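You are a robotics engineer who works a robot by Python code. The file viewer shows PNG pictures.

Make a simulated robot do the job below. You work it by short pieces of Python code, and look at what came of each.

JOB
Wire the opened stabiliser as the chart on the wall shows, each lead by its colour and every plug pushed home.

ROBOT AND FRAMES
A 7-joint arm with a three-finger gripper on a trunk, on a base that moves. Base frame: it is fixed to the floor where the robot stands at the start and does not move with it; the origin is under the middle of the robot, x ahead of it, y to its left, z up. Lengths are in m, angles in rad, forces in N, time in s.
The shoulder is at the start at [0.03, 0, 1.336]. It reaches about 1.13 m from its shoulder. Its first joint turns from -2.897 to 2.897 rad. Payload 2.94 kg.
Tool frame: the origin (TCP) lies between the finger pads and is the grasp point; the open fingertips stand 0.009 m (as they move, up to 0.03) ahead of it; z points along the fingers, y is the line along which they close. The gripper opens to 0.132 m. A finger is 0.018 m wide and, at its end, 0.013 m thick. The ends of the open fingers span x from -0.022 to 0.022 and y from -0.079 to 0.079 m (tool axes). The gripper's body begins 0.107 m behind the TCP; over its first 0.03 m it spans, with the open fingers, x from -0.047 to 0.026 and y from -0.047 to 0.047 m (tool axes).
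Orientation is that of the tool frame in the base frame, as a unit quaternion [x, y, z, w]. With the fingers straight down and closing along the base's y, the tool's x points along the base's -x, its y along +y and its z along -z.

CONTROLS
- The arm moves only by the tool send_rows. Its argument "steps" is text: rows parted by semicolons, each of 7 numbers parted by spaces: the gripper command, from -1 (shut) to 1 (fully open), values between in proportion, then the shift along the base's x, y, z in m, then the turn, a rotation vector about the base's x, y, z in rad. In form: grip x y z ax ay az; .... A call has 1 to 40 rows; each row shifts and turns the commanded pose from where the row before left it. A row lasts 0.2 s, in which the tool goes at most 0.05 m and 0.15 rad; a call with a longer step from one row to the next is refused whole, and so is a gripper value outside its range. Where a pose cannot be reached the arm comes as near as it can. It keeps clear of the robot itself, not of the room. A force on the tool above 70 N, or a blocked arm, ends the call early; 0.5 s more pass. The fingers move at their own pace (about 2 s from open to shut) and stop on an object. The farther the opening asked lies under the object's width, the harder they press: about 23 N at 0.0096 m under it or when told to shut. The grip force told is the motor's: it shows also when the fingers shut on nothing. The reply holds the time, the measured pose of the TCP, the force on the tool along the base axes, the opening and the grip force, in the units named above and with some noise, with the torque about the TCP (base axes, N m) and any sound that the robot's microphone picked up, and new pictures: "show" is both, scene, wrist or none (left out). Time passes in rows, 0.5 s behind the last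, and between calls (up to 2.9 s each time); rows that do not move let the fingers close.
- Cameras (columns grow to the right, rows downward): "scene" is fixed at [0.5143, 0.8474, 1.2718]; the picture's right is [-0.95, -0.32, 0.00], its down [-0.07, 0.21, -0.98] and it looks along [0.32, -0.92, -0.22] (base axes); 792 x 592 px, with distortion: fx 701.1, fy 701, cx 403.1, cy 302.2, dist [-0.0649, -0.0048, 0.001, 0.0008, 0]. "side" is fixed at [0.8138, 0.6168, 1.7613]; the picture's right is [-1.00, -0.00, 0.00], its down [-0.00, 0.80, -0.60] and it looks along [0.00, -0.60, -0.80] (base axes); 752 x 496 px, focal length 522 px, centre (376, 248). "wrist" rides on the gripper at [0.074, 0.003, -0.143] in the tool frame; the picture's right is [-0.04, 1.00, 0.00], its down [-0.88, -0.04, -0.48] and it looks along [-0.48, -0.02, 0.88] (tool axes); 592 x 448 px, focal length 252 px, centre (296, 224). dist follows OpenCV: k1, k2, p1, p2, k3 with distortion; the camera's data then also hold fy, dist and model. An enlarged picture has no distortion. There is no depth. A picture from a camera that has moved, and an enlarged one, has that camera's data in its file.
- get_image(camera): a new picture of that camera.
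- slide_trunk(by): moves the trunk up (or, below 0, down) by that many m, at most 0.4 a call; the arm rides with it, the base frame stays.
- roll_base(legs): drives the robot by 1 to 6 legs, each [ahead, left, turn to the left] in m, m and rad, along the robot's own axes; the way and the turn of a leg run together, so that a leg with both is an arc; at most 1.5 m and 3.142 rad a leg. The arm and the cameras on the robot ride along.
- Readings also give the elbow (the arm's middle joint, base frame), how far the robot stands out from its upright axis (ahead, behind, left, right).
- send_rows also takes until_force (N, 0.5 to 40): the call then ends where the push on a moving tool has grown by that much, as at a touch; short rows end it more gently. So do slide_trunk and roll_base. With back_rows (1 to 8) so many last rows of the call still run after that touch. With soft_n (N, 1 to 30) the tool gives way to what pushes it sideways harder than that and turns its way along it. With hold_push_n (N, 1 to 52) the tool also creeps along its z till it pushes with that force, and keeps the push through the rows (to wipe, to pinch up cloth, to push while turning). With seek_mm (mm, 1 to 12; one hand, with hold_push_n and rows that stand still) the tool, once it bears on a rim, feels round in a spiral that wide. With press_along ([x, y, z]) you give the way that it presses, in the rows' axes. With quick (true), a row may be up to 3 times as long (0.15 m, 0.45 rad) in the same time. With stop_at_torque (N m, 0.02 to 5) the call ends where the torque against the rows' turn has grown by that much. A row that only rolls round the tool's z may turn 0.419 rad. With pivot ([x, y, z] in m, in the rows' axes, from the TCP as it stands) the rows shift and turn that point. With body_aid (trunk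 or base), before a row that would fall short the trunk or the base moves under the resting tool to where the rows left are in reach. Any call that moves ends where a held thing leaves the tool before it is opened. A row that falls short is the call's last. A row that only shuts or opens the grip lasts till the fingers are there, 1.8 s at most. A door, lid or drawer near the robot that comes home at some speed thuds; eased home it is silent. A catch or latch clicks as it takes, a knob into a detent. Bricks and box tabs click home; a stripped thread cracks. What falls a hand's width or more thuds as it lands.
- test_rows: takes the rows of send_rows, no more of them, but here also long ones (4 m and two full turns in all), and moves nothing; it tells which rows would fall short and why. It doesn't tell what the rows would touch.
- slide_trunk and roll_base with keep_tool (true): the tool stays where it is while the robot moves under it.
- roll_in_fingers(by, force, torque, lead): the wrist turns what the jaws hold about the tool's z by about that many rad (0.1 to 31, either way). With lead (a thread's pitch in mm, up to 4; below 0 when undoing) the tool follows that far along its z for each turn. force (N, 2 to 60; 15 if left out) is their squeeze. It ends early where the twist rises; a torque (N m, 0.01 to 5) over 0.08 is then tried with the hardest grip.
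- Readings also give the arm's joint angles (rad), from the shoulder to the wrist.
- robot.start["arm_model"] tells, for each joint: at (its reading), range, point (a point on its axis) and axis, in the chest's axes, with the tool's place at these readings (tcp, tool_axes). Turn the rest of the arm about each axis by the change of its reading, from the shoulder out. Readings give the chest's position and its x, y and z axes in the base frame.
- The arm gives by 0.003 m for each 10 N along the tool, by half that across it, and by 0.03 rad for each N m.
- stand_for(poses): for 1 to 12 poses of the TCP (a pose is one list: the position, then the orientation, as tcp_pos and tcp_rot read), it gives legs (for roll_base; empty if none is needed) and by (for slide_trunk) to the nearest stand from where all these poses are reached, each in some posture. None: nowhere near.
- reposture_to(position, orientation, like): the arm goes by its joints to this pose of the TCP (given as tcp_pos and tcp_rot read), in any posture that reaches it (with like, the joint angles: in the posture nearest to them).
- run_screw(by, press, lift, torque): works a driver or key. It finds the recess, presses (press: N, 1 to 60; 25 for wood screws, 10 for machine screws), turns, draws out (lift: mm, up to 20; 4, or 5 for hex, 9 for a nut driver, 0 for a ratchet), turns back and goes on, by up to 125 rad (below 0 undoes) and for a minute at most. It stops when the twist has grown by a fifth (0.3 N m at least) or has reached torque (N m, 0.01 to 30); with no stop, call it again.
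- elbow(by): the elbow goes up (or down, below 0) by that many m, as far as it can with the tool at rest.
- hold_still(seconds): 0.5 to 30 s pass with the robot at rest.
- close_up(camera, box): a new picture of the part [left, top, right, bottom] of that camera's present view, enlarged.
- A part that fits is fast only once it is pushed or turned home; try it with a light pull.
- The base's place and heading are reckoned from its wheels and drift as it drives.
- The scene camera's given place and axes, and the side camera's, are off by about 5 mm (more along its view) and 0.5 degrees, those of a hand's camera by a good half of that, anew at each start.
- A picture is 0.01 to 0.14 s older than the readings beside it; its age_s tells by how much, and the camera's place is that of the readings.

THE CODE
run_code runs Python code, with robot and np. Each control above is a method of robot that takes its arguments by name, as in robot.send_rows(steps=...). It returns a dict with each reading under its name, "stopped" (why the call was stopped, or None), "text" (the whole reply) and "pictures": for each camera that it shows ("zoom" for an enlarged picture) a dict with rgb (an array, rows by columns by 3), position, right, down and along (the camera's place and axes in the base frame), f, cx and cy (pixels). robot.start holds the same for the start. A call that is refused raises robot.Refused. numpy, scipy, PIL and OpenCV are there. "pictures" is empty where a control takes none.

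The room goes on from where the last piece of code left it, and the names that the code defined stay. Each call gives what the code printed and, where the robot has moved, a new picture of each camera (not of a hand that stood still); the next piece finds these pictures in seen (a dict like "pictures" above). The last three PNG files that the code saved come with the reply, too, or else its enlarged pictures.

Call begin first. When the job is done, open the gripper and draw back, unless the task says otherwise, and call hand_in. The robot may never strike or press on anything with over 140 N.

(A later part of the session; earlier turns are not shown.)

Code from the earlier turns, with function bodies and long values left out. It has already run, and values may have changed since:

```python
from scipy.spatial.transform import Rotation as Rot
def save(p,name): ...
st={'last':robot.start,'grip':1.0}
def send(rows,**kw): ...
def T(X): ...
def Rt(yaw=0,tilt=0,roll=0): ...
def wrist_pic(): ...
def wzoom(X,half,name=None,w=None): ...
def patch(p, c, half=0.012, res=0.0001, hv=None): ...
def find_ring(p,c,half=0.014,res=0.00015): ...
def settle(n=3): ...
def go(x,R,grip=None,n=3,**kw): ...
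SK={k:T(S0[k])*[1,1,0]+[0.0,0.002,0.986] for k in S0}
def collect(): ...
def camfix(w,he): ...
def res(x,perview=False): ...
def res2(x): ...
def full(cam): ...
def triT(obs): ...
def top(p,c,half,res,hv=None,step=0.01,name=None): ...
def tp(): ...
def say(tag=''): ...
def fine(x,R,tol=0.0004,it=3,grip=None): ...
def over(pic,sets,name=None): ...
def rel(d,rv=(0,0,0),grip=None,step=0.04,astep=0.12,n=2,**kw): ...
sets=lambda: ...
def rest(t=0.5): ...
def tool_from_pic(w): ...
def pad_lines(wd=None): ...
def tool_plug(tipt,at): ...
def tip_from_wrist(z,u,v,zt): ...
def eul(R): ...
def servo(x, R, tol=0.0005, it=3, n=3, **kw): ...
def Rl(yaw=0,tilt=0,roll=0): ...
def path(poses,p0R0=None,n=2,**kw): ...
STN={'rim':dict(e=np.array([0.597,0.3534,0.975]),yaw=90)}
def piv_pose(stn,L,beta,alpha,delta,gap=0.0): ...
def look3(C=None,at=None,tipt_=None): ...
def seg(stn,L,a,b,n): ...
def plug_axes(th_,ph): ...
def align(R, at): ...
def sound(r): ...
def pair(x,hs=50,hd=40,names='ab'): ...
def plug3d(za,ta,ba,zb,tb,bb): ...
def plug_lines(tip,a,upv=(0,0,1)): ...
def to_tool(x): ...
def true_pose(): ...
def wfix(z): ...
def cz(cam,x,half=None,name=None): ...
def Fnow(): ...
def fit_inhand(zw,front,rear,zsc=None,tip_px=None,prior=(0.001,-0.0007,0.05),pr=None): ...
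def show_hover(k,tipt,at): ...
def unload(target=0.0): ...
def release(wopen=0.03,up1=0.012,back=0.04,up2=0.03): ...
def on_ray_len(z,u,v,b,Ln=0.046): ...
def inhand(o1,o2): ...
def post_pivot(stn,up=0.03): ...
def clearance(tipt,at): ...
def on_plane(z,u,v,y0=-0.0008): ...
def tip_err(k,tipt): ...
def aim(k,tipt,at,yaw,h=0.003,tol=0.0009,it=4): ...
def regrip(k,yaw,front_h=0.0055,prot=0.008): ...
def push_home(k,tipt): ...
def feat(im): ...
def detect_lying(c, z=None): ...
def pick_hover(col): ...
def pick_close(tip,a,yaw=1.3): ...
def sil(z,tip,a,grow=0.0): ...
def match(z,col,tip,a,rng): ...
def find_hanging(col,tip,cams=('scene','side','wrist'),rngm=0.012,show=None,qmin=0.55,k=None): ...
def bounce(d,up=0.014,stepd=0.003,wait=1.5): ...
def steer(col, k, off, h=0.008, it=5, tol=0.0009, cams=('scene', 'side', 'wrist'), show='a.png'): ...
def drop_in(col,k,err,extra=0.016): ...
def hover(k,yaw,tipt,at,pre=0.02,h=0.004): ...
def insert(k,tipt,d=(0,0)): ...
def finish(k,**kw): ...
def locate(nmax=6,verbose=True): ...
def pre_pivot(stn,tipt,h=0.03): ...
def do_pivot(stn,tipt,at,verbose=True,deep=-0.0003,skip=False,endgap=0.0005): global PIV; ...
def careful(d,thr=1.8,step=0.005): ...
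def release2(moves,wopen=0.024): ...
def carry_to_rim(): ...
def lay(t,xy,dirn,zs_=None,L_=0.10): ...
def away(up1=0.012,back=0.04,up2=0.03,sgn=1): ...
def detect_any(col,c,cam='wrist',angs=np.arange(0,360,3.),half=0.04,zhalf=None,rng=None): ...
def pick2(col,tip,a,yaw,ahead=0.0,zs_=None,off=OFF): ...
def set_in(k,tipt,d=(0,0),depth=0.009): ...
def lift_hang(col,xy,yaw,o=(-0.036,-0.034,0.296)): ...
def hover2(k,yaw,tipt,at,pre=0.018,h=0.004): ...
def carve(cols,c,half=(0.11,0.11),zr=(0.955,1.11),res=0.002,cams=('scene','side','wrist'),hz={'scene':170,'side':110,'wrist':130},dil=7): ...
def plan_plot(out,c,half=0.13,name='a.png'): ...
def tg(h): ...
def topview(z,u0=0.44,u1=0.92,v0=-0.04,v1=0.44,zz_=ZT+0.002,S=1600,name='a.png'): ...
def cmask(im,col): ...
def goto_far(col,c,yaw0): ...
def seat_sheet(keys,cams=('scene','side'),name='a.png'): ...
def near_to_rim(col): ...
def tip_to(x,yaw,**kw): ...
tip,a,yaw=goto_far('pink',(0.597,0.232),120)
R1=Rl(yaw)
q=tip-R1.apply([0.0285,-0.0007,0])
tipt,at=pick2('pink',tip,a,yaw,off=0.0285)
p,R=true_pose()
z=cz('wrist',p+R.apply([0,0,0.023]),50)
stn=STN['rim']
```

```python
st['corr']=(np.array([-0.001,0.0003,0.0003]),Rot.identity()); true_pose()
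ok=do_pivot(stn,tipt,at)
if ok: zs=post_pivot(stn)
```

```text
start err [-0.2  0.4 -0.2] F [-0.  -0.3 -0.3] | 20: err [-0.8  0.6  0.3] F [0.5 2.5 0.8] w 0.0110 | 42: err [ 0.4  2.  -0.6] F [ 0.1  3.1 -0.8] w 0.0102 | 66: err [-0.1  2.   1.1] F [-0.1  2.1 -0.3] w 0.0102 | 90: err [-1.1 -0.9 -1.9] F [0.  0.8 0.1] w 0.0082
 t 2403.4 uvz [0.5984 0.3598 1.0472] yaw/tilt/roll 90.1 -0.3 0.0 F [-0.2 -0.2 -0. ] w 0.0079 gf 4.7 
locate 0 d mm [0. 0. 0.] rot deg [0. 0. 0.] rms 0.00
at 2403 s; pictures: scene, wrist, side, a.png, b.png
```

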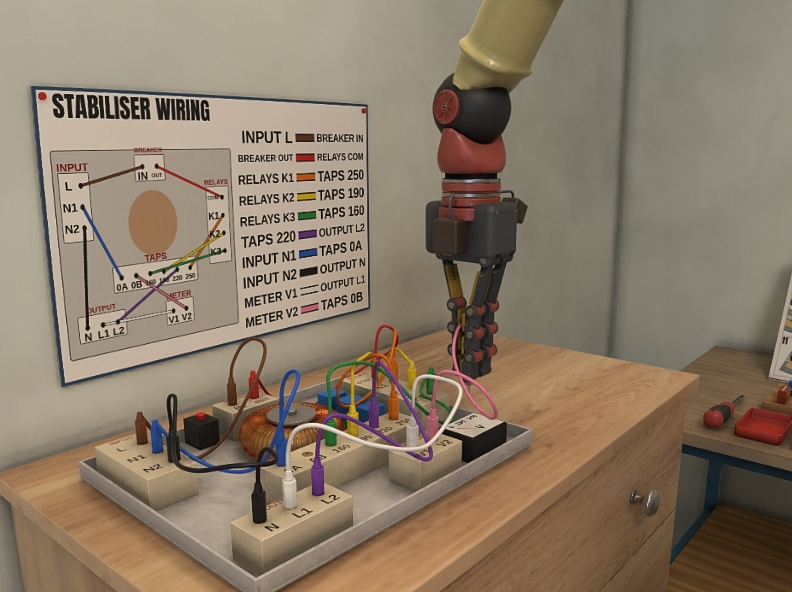

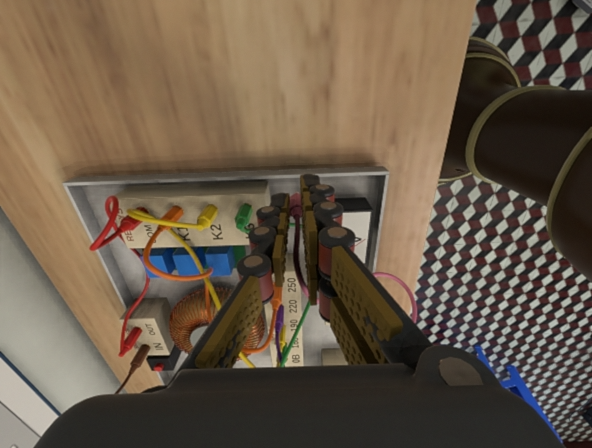

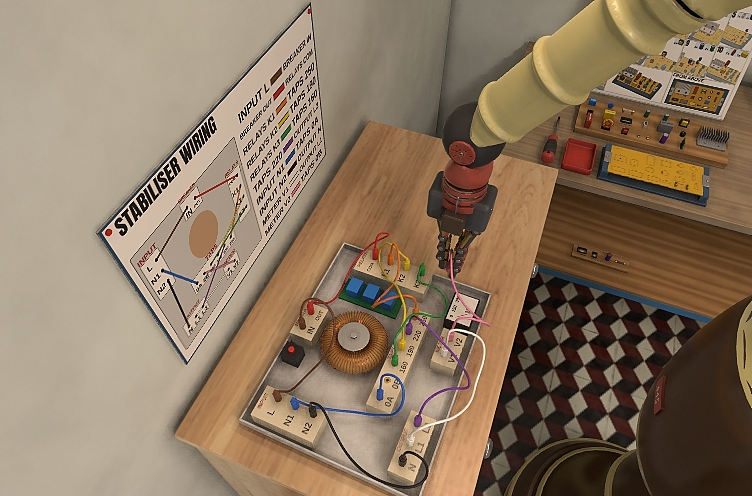

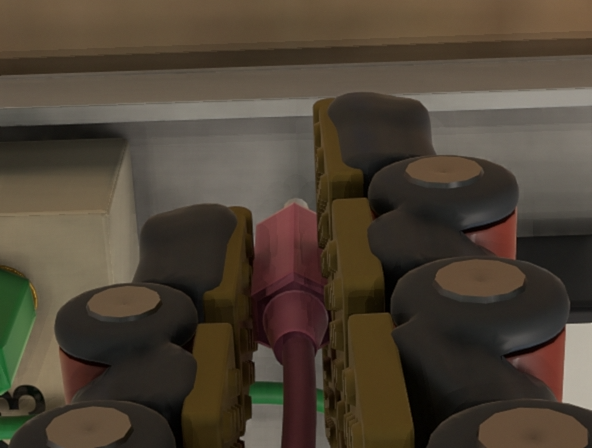

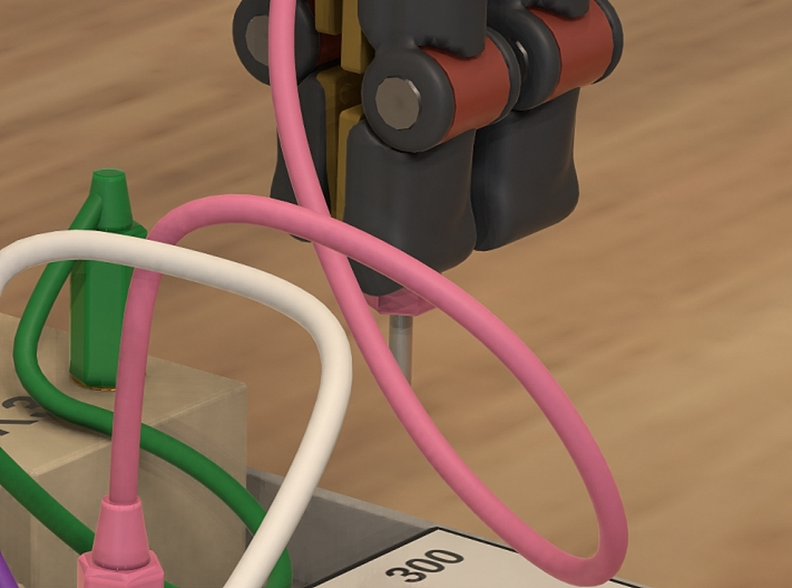

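```python
go([0.59,0.33,1.08],Rt(90),step=0.006,n=0)
go([0.58,0.29,1.12],Rt(85),step=0.006,n=3); say()
p,R=true_pose(); C=p+R.apply([0,0,0.04]); zs=[cz('wrist',C,50,'a.png'),cz('scene',C,50,'b.png')]
z2=cz('scene',[0.55,0.40,1.07],130,'c.png')
```

```text
t 2408.2 uvz [0.5792 0.2886 1.1199] yaw/tilt/roll 84.9 0.2 0.0 F [-0.1 -0.2 -0.3] w 0.0079 gf 4.3
at 2408 s; pictures: scene, wrist, side, a.png, b.png, c.png
```

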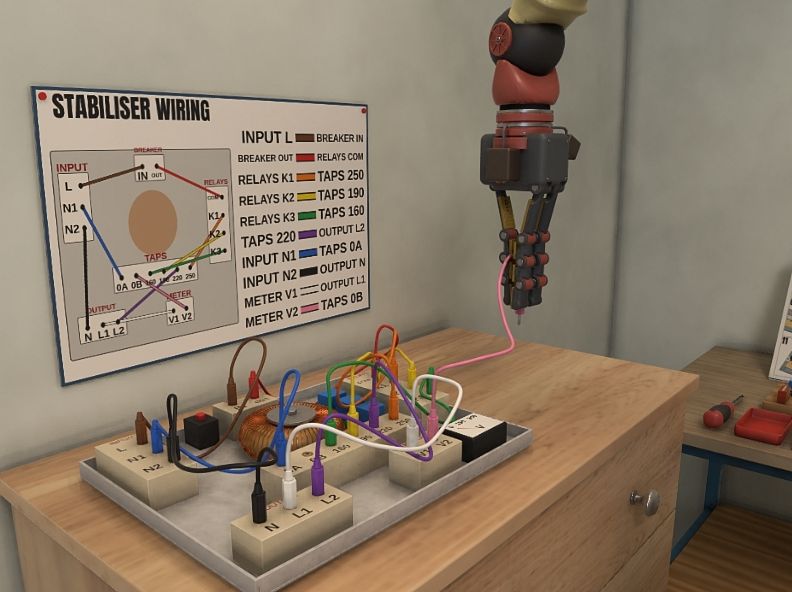

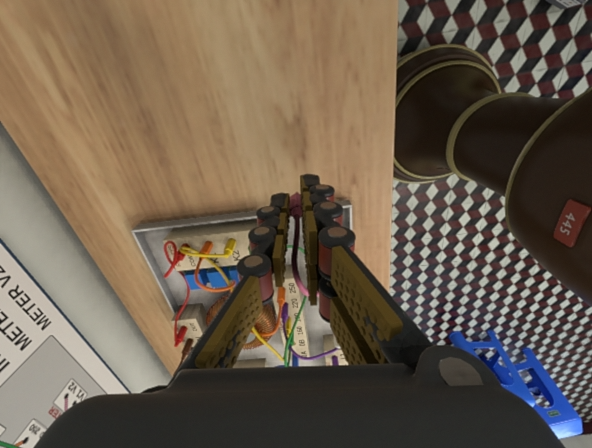

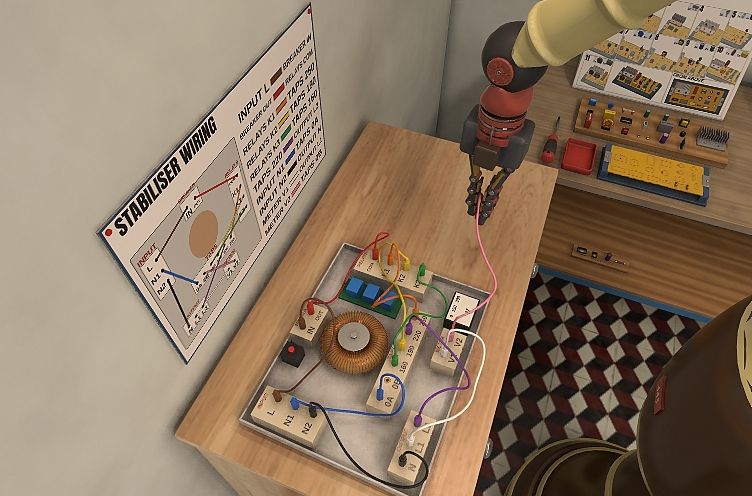

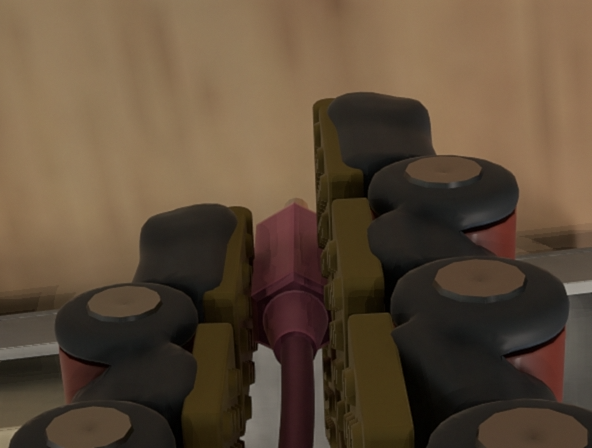

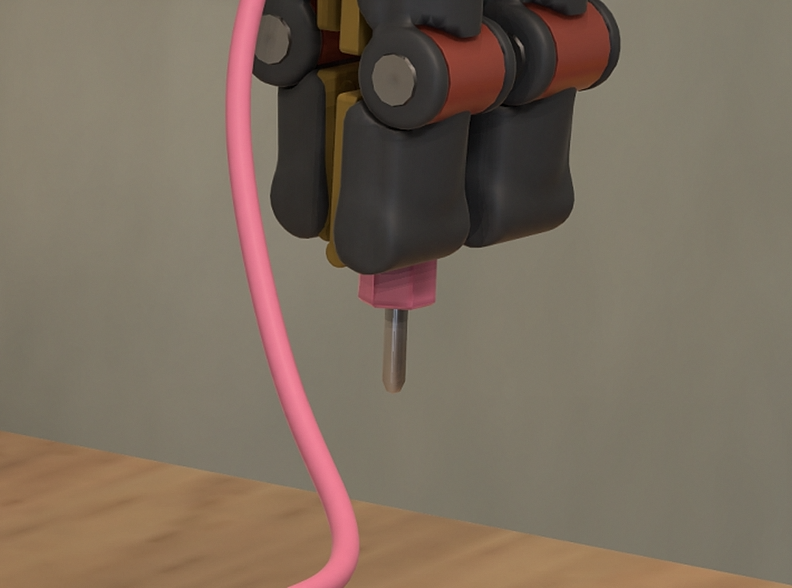

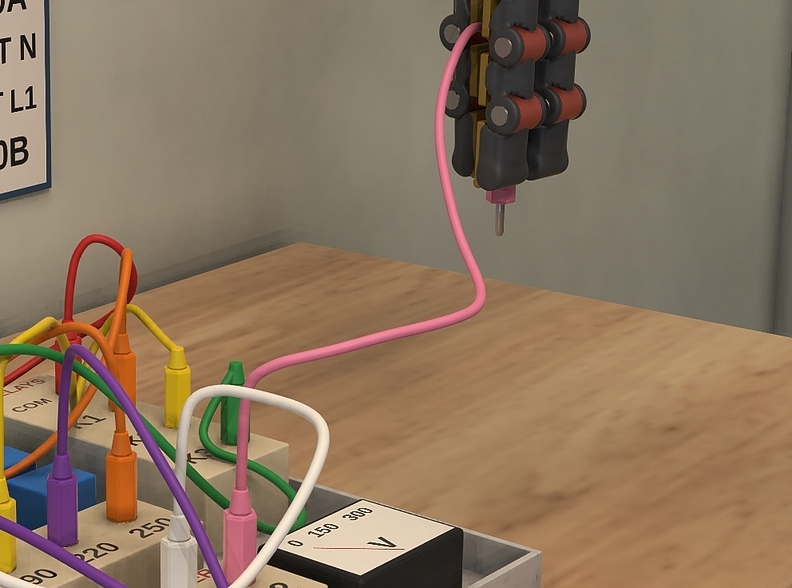

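```python
tipt,at=fit_inhand(zs[0],(295,204),(293,275),zs[1],(394,393),prior=(0,-0.0007,0.049)); clearance(tipt,at)
save(np.hstack([over(zs[0],[(tool_plug(tipt,at),(0,255,0))])[:,100:500],over(zs[1],[(tool_plug(tipt,at),(0,255,0))])[70:518,150:650]]),'a.png')
for P_,y_ in [((0.55,0.35,1.20),60),((0.52,0.45,1.235),10),((0.535,0.54,1.235),-50),((0.60,0.585,1.21),-88)]:
    r=go(list(P_),Rt(y_),step=0.008,astep=0.07,n=0)
    say()
    if r['stopped']: print(r['stopped']); break
settle(2)
z1=cz('scene',[0.58,0.53,1.10],170,'b.png'); z2=cz('side',[0.58,0.53,1.06],110,'c.png')
```

```text
tip [0.0001 0.0013 0.0482] angles [-1.1722 -1.1478] res [ 0.5 -0.7 -0.1  0.2 -1.4 -0.3]
lead above front face 6.2 mm, beside axis 21.5
trail above front face 5.3 mm, beside axis -22.5
thumb- above front face 5.6 mm, beside axis -9.5
 t 2411.5 uvz [0.5506 0.352  1.2001] yaw/tilt/roll 60.0 -0.1 0.1 F [-0.4 -0.3 -0.9] w 0.0079 gf 4.5 
 t 2415.4 uvz [0.5178 0.4505 1.235 ] yaw/tilt/roll 10.3 -0.2 -0.3 F [-0.   0.5  0.8] w 0.0079 gf 4.5 
 t 2419.1 uvz [0.5361 0.5387 1.2354] yaw/tilt/roll -50.2 0.3 0.1 F [-0.5 -0.   0.3] w 0.0079 gf 4.7 
 t 2422.0 uvz [0.5999 0.5859 1.2109] yaw/tilt/roll -88.0 0.1 0.3 F [-0.2  0.4 -0.1] w 0.0079 gf 4.5
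at 2423 s; pictures: scene, wrist, side, a.png, b.png, c.png
```

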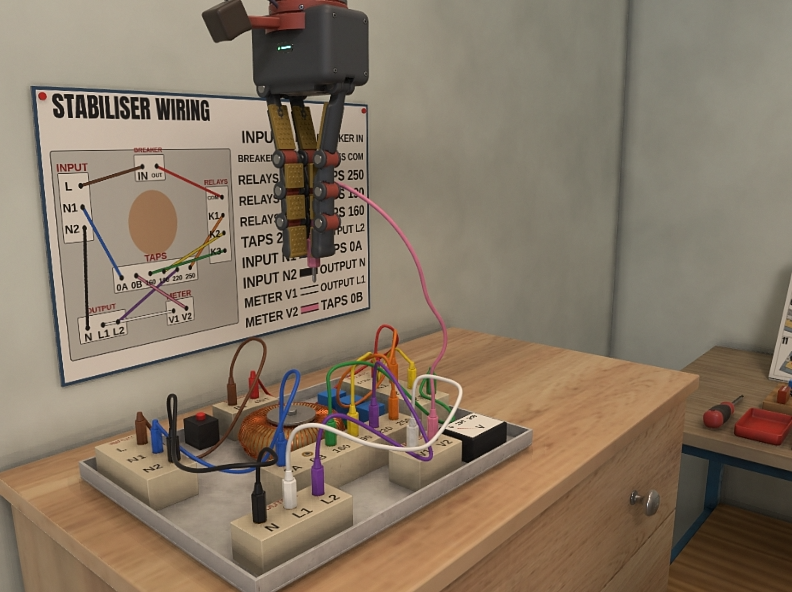

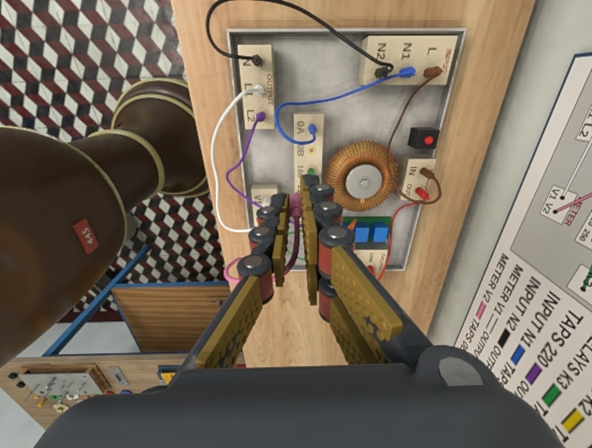

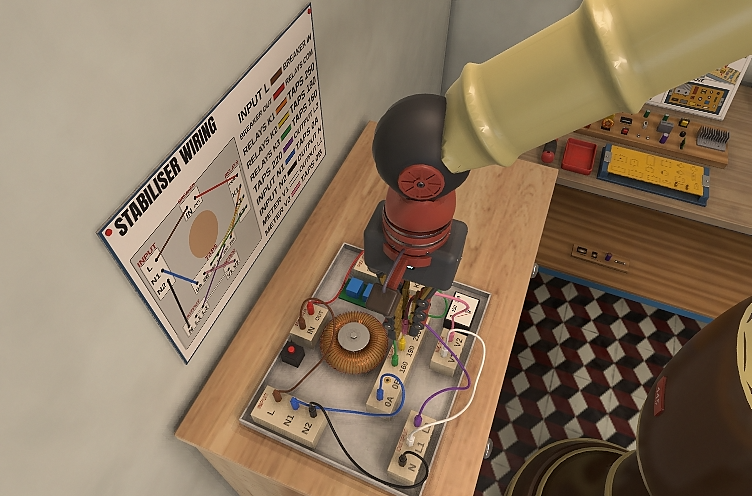

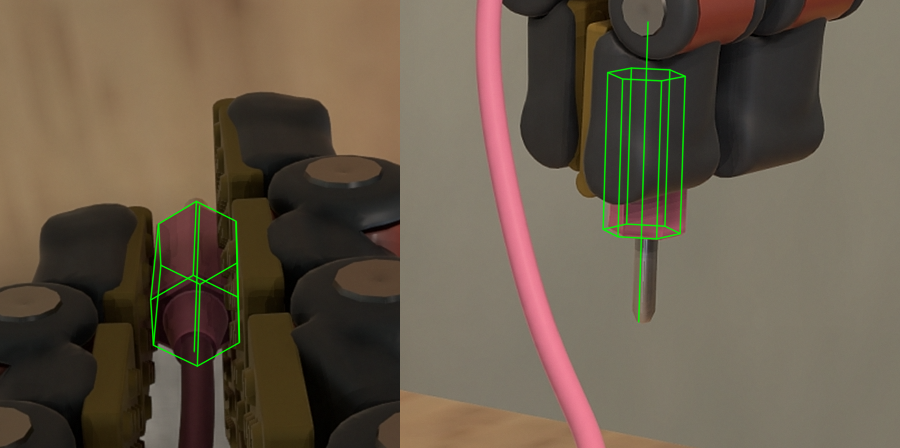

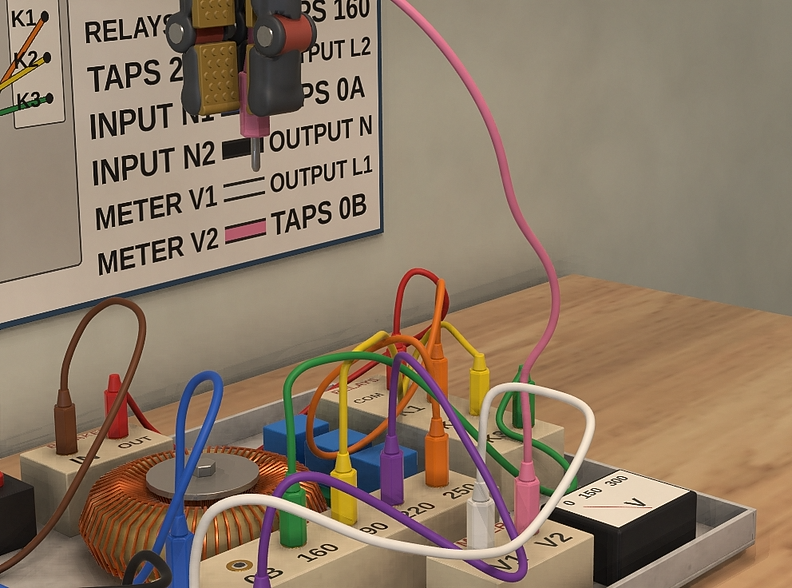

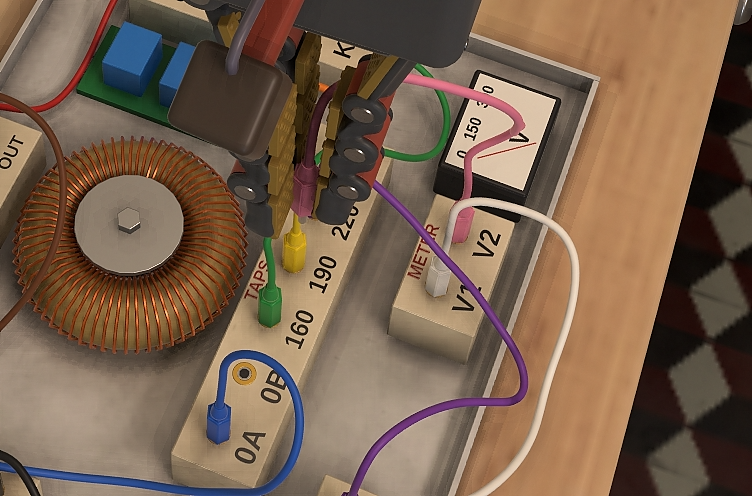

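```python
tip_to([0.622,0.580,1.09],-90,step=0.008,n=2)
st['corr']=(np.zeros(3),Rot.identity()); locate()
tip_to([0.622,0.580,1.03],-90,step=0.005,n=2); locate(); say()
z1=cz('scene',[0.60,0.55,1.05],130,'b.png'); z2=cz('wrist',SK['0B']+[0,0,0.03],80,'c.png'); z3=cz('side',[0.59,0.54,1.04],100,'a.png')
```

```text
locate 1 d mm [-0.8  0.7 -0.1] rot deg [0.02 0.02 0.  ] rms 0.20
locate 0 d mm [0. 0. 0.] rot deg [0. 0. 0.] rms 0.00
 t 2428.3 uvz [0.6215 0.5782 1.0785] yaw/tilt/roll -90.2 -1.2 -1.2 F [ 0.2  0.4 -0.1] w 0.0079 gf 4.6
at 2428 s; pictures: scene, wrist, side, b.png, c.png, a.png
```

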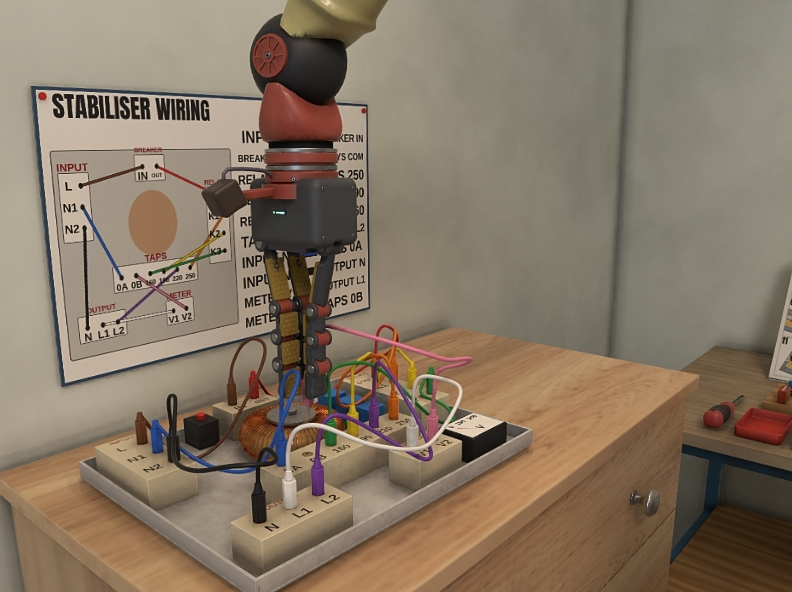

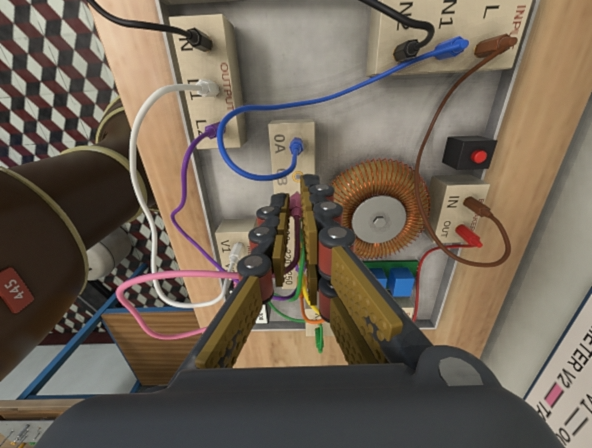

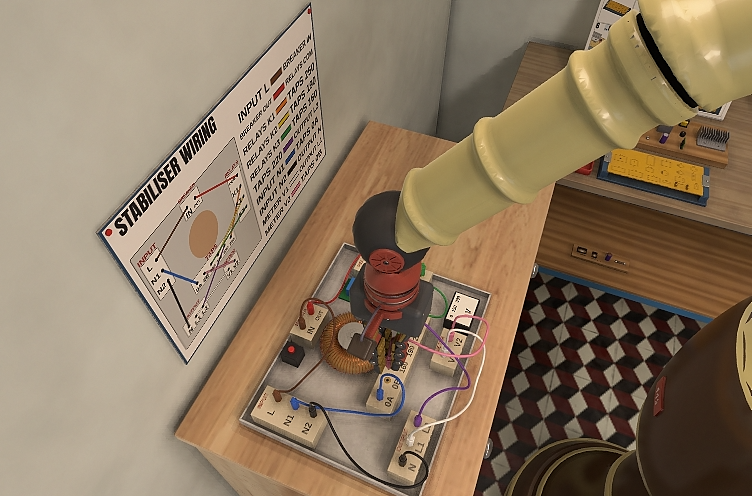

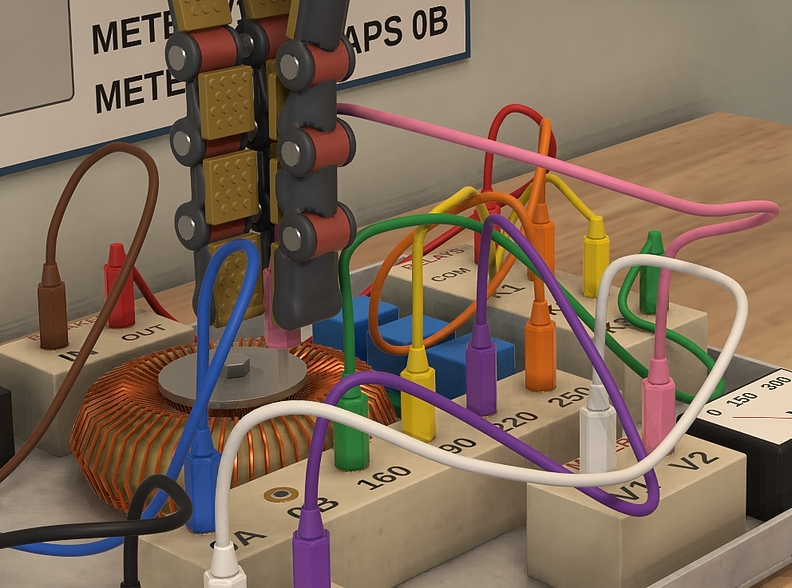

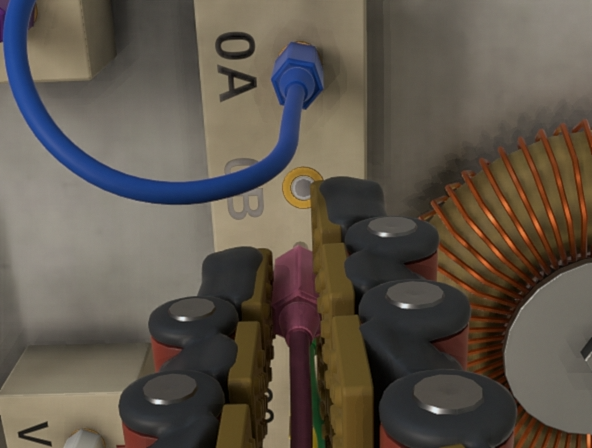

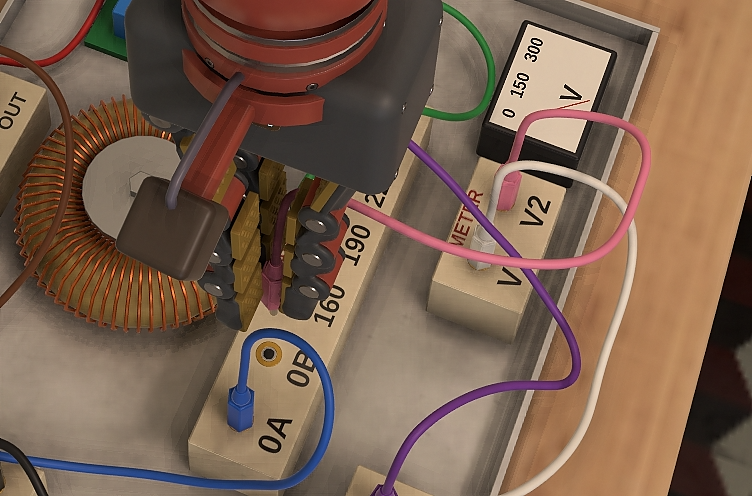

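```python
tip_to([0.622,0.581,1.012],-90,step=0.004,n=2,until_force=2.0); locate(); say()
aim('0B',tipt,at,-90,h=0.004); zs=show_hover('0B',tipt,at); say()
z1=cz('scene',SK['0B']+[0,0,0.03],80,'b.png')
```

```text
locate 0 d mm [0. 0. 0.] rot deg [0. 0. 0.] rms 0.00
 t 2429.9 uvz [0.6224 0.5796 1.0607] yaw/tilt/roll -90.2 -1.2 -1.2 F [ 0.1 -0.1 -0.4] w 0.0079 gf 5.0 
tip err mm [ 0.5 -0.9  5.8] F [-0.  -0.   0.1] iters 3
 t 2433.9 uvz [0.6226 0.5801 1.0477] yaw/tilt/roll -90.2 -1.2 -1.2 F [-0.  -0.   0.1] w 0.0079 gf 4.6
at 2434 s; pictures: scene, wrist, side, a.png, b.png
```

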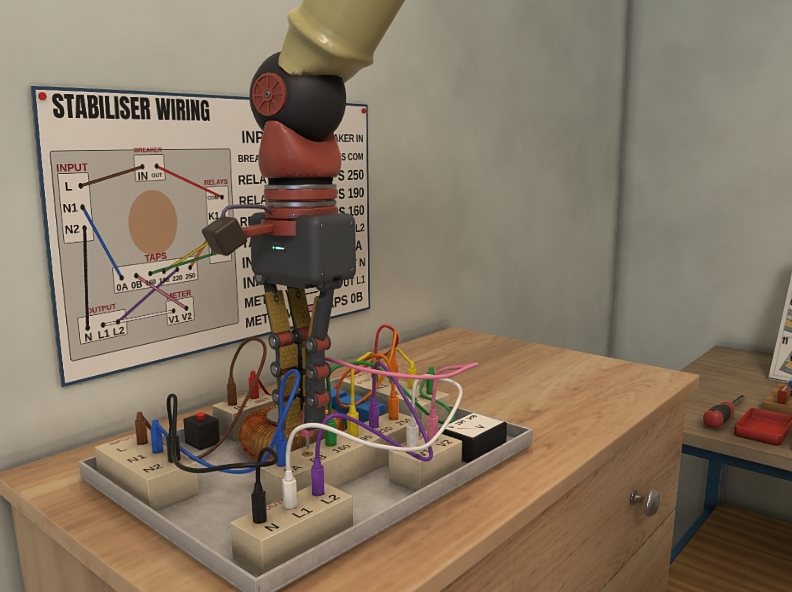

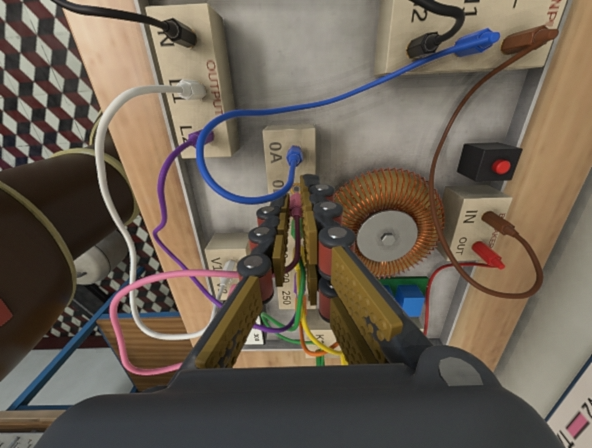

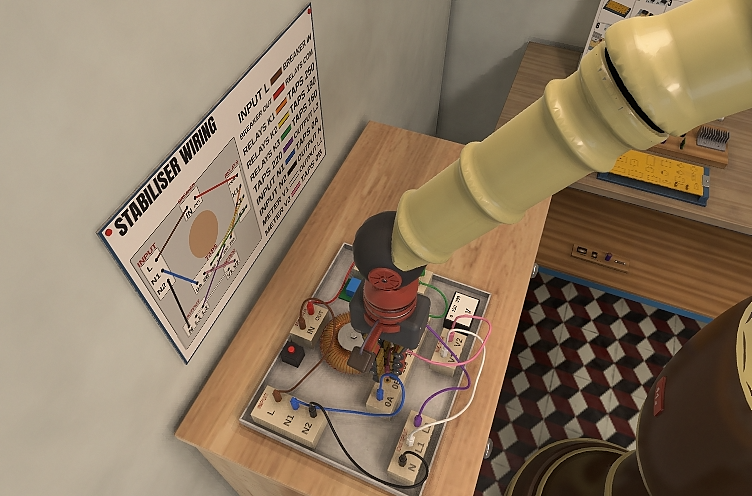

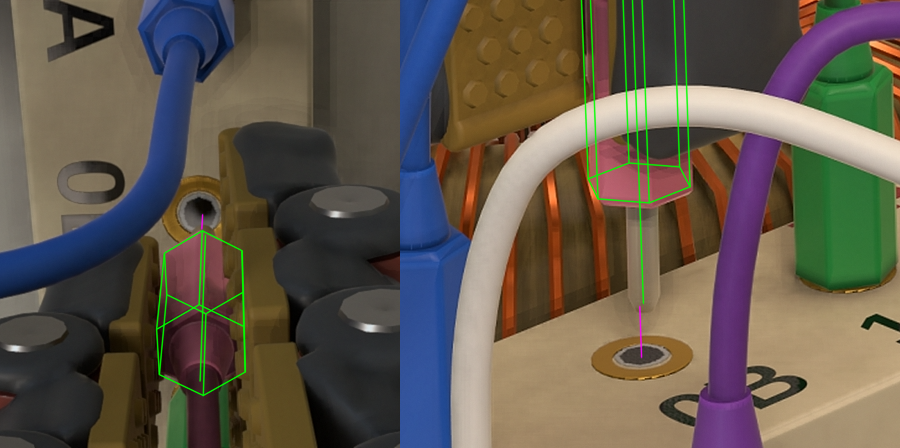

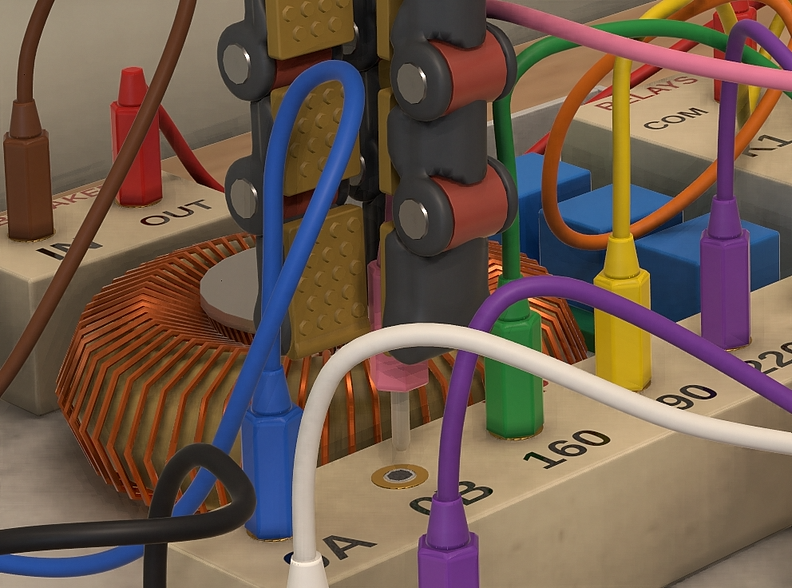

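```python
rel([-0.0008,0.0012,-0.0015],step=0.002,n=3); true_pose(); print(np.round(tip_err('0B',tipt)*1000,1))
zs=show_hover('0B',tipt,at)
```

```text
[-0.5  0.5  2.6]
at 2435 s; pictures: scene, wrist, side, a.png
```

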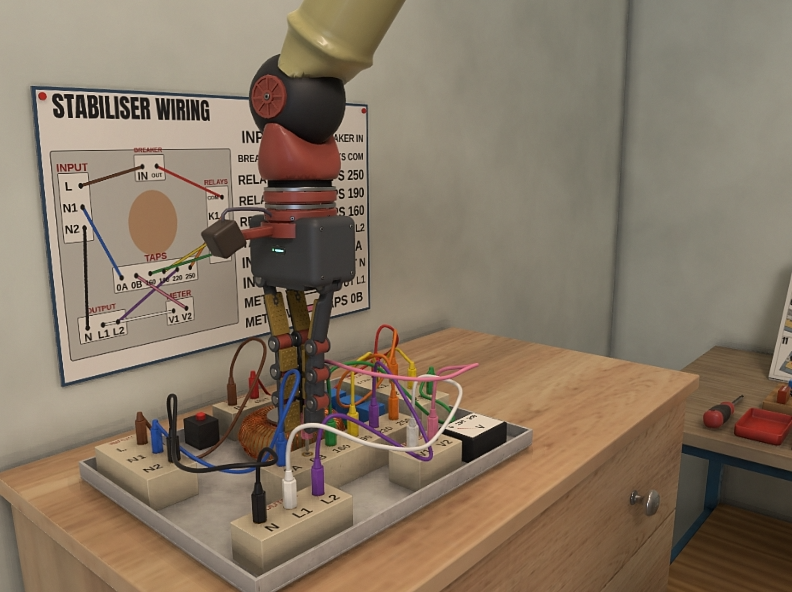

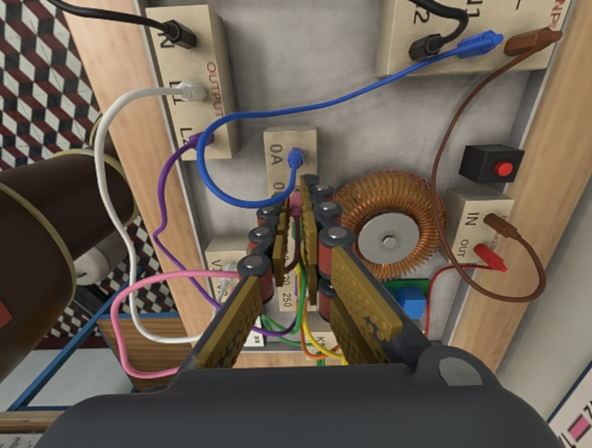

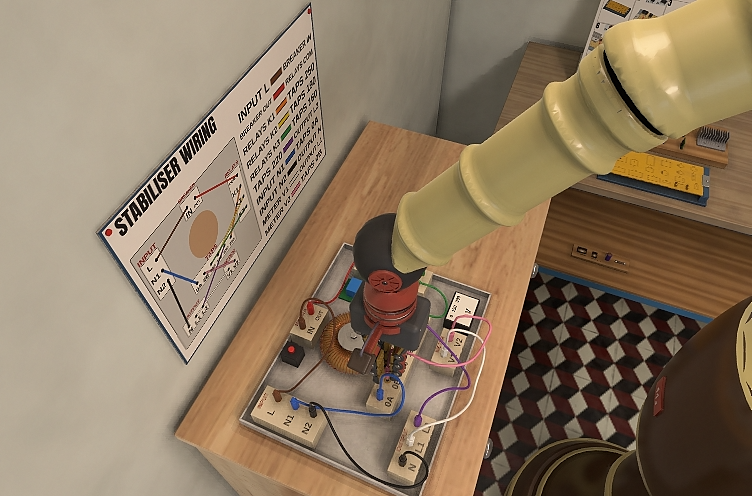

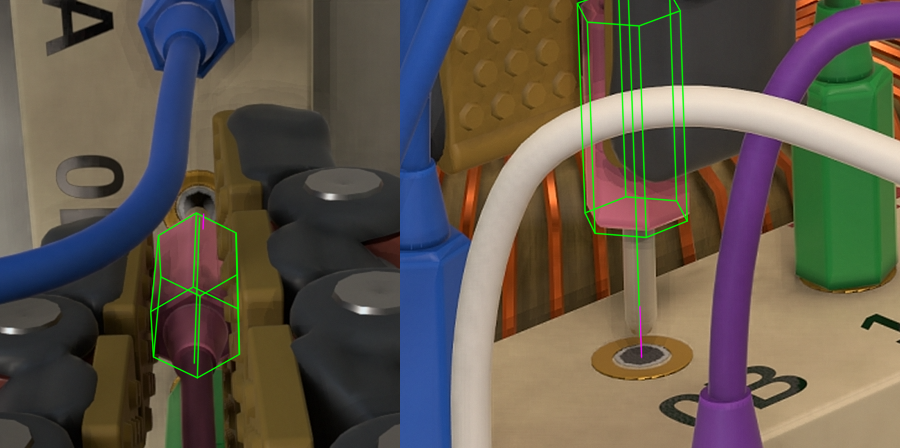

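```python
ok=set_in('0B',tipt,d=(0.0,0.0))
print(ok); say()
z2=cz('scene',SK['0B']+[0,0,0.02],60); save(z2['rgb'],'b.png')
```

```text
entered [ 0.   0.7 -2.9] [-0.1  0.5  2.6]
set in [-0.2  1.3 -8.1] [-0.5 -1.2  6.1]
True
 t 2439.6 uvz [0.6222 0.5809 1.0352] yaw/tilt/roll -90.2 -1.1 -1.1 F [-0.5 -1.2  6.1] w 0.0079 gf 3.7
at 2440 s; pictures: scene, wrist, side, b.png
```

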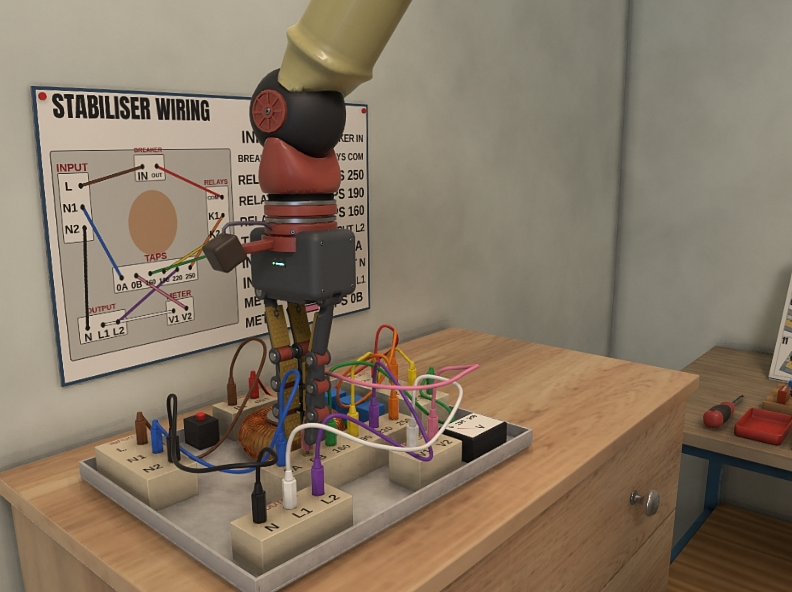

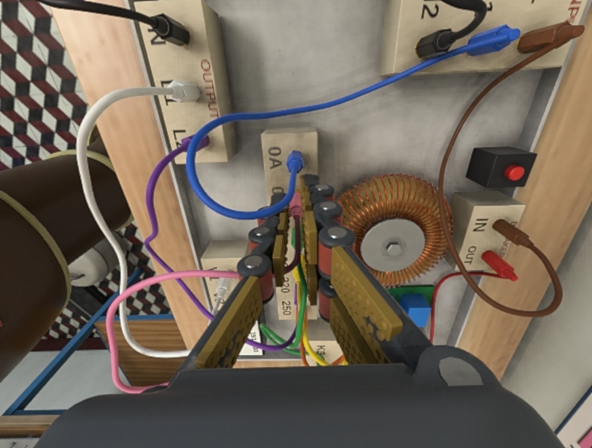

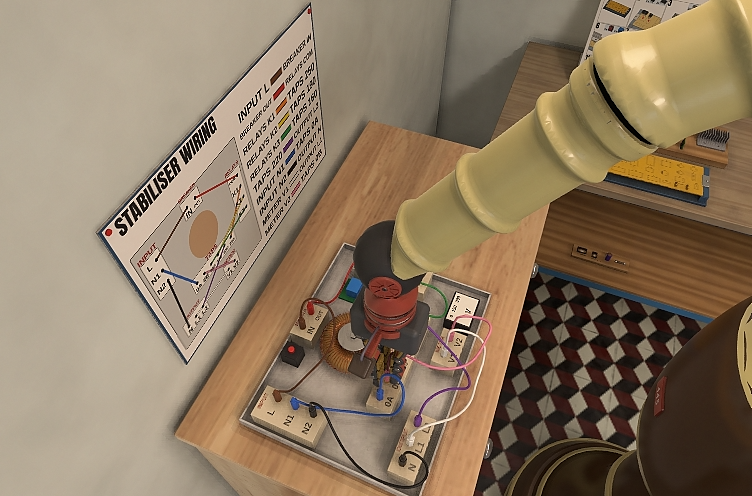

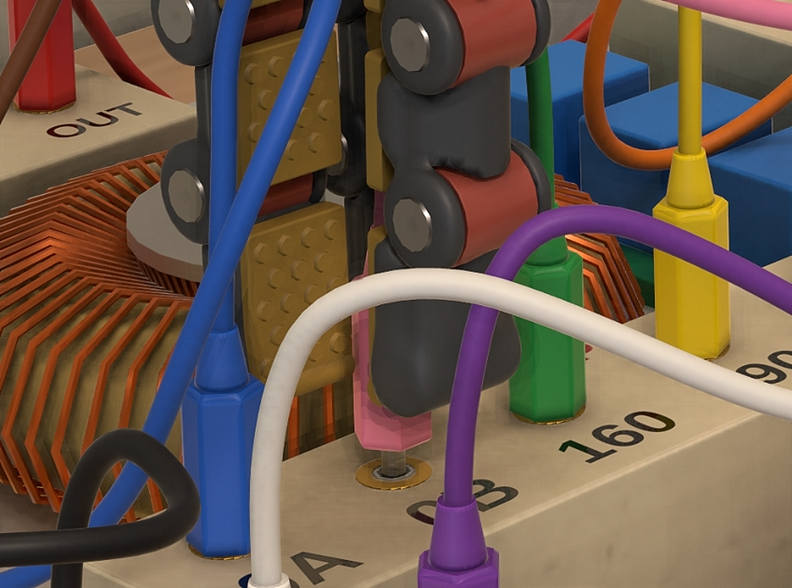

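```python
tipt=regrip('0B',-90,prot=0.009); at=np.array([0,0,1.])
z1=cz('wrist',SK['0B']+[0,0,0.015],50); z2=cz('scene',SK['0B']+[0,0,0.02],60)
save(z1['rgb'],'a.png'); save(z2['rgb'],'b.png'); say()
```

```text
regrip err [0.2 0.2 0.9] [ 0.  -0.  -0.1]
 t 2444.0 uvz [0.6236 0.5804 1.0369] yaw/tilt/roll -90.1 -0.2 -0.0 F [ 0.  -0.  -0.1] w 0.0161 gf 0.1
at 2444 s; pictures: scene, wrist, side, a.png, b.png
```

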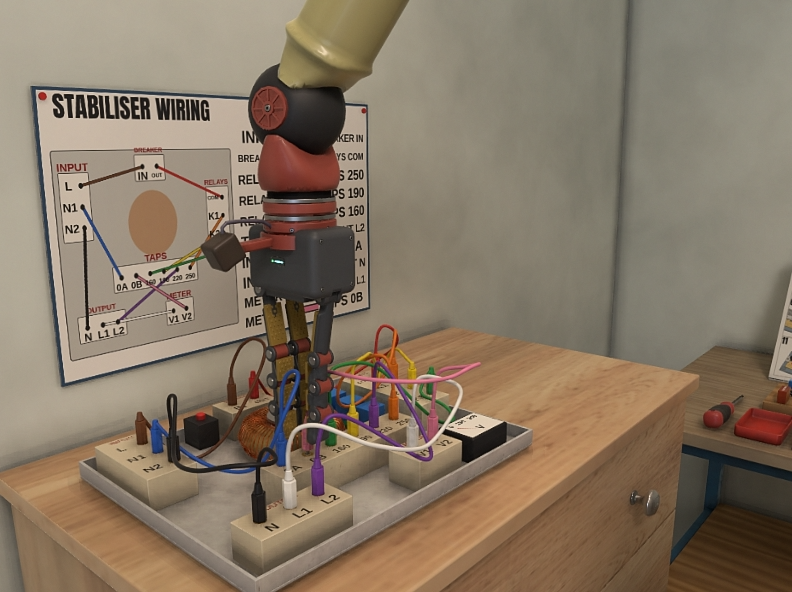

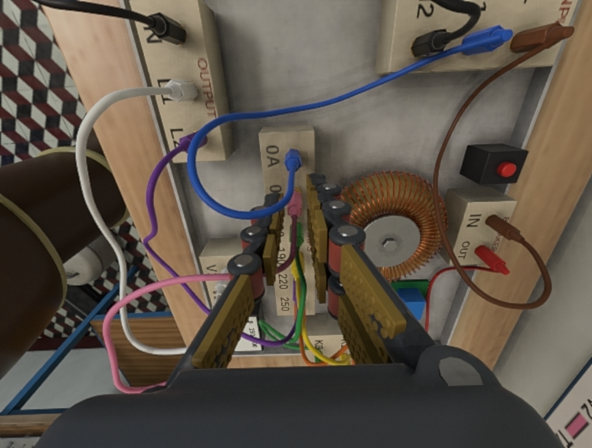

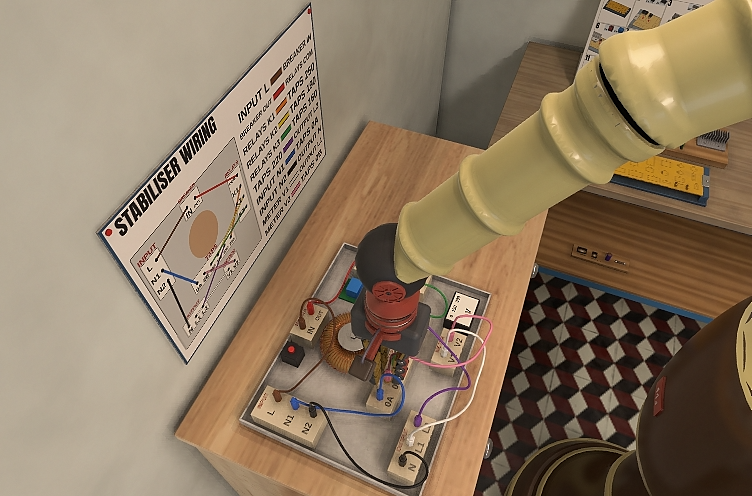

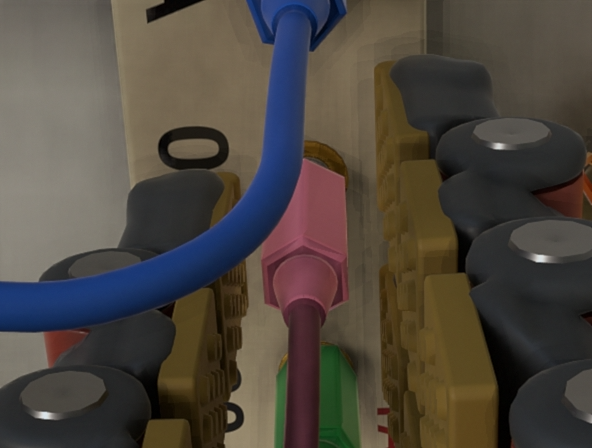

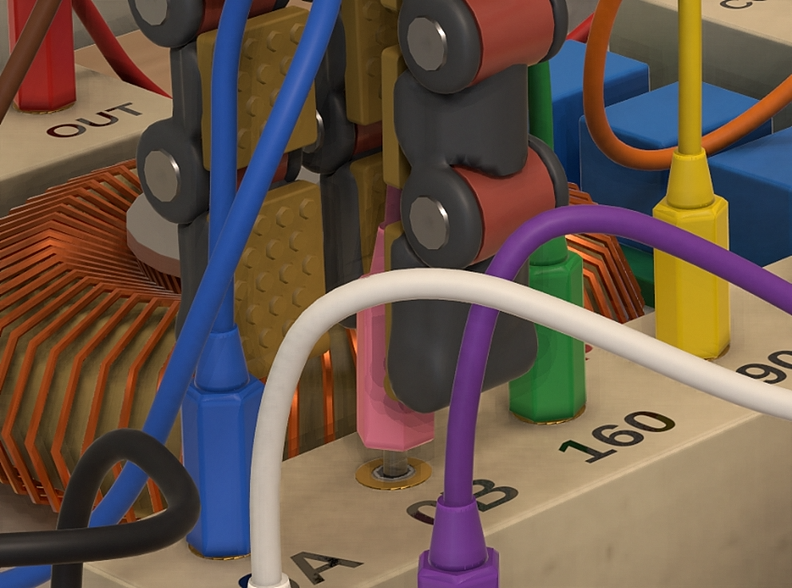

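```python
send([[-1,0,0,0,0,0,0]]*3); say('closed')
ok=push_home('0B',tipt)
print(ok)
z2=cz('scene',SK['0B']+[0,0,0.035],80); save(z2['rgb'],'b.png'); z1=cz('wrist',SK['0B']+[0,0,0.045],100,'a.png')
```

```text
closed t 2445.4 uvz [0.6223 0.5805 1.0369] yaw/tilt/roll -90.1 0.3 -0.0 F [-1.1  0.8  0.1] w 0.0075 gf 22.9 
0.0mm [-3.7  1.6  4.2] | 0.3mm [-4.1 -1.1  9.4] | 4.3mm [-3.4  0.1  7.8] SNAP | 6.3mm [-3.5  0.2  8.7] | 6.4mm [-3.5 -2.2 14. ]
tip now [ -2.2  -0.6 -14.3] ['heard: snap'] None
True
at 2451 s; pictures: scene, wrist, side, b.png, a.png
```

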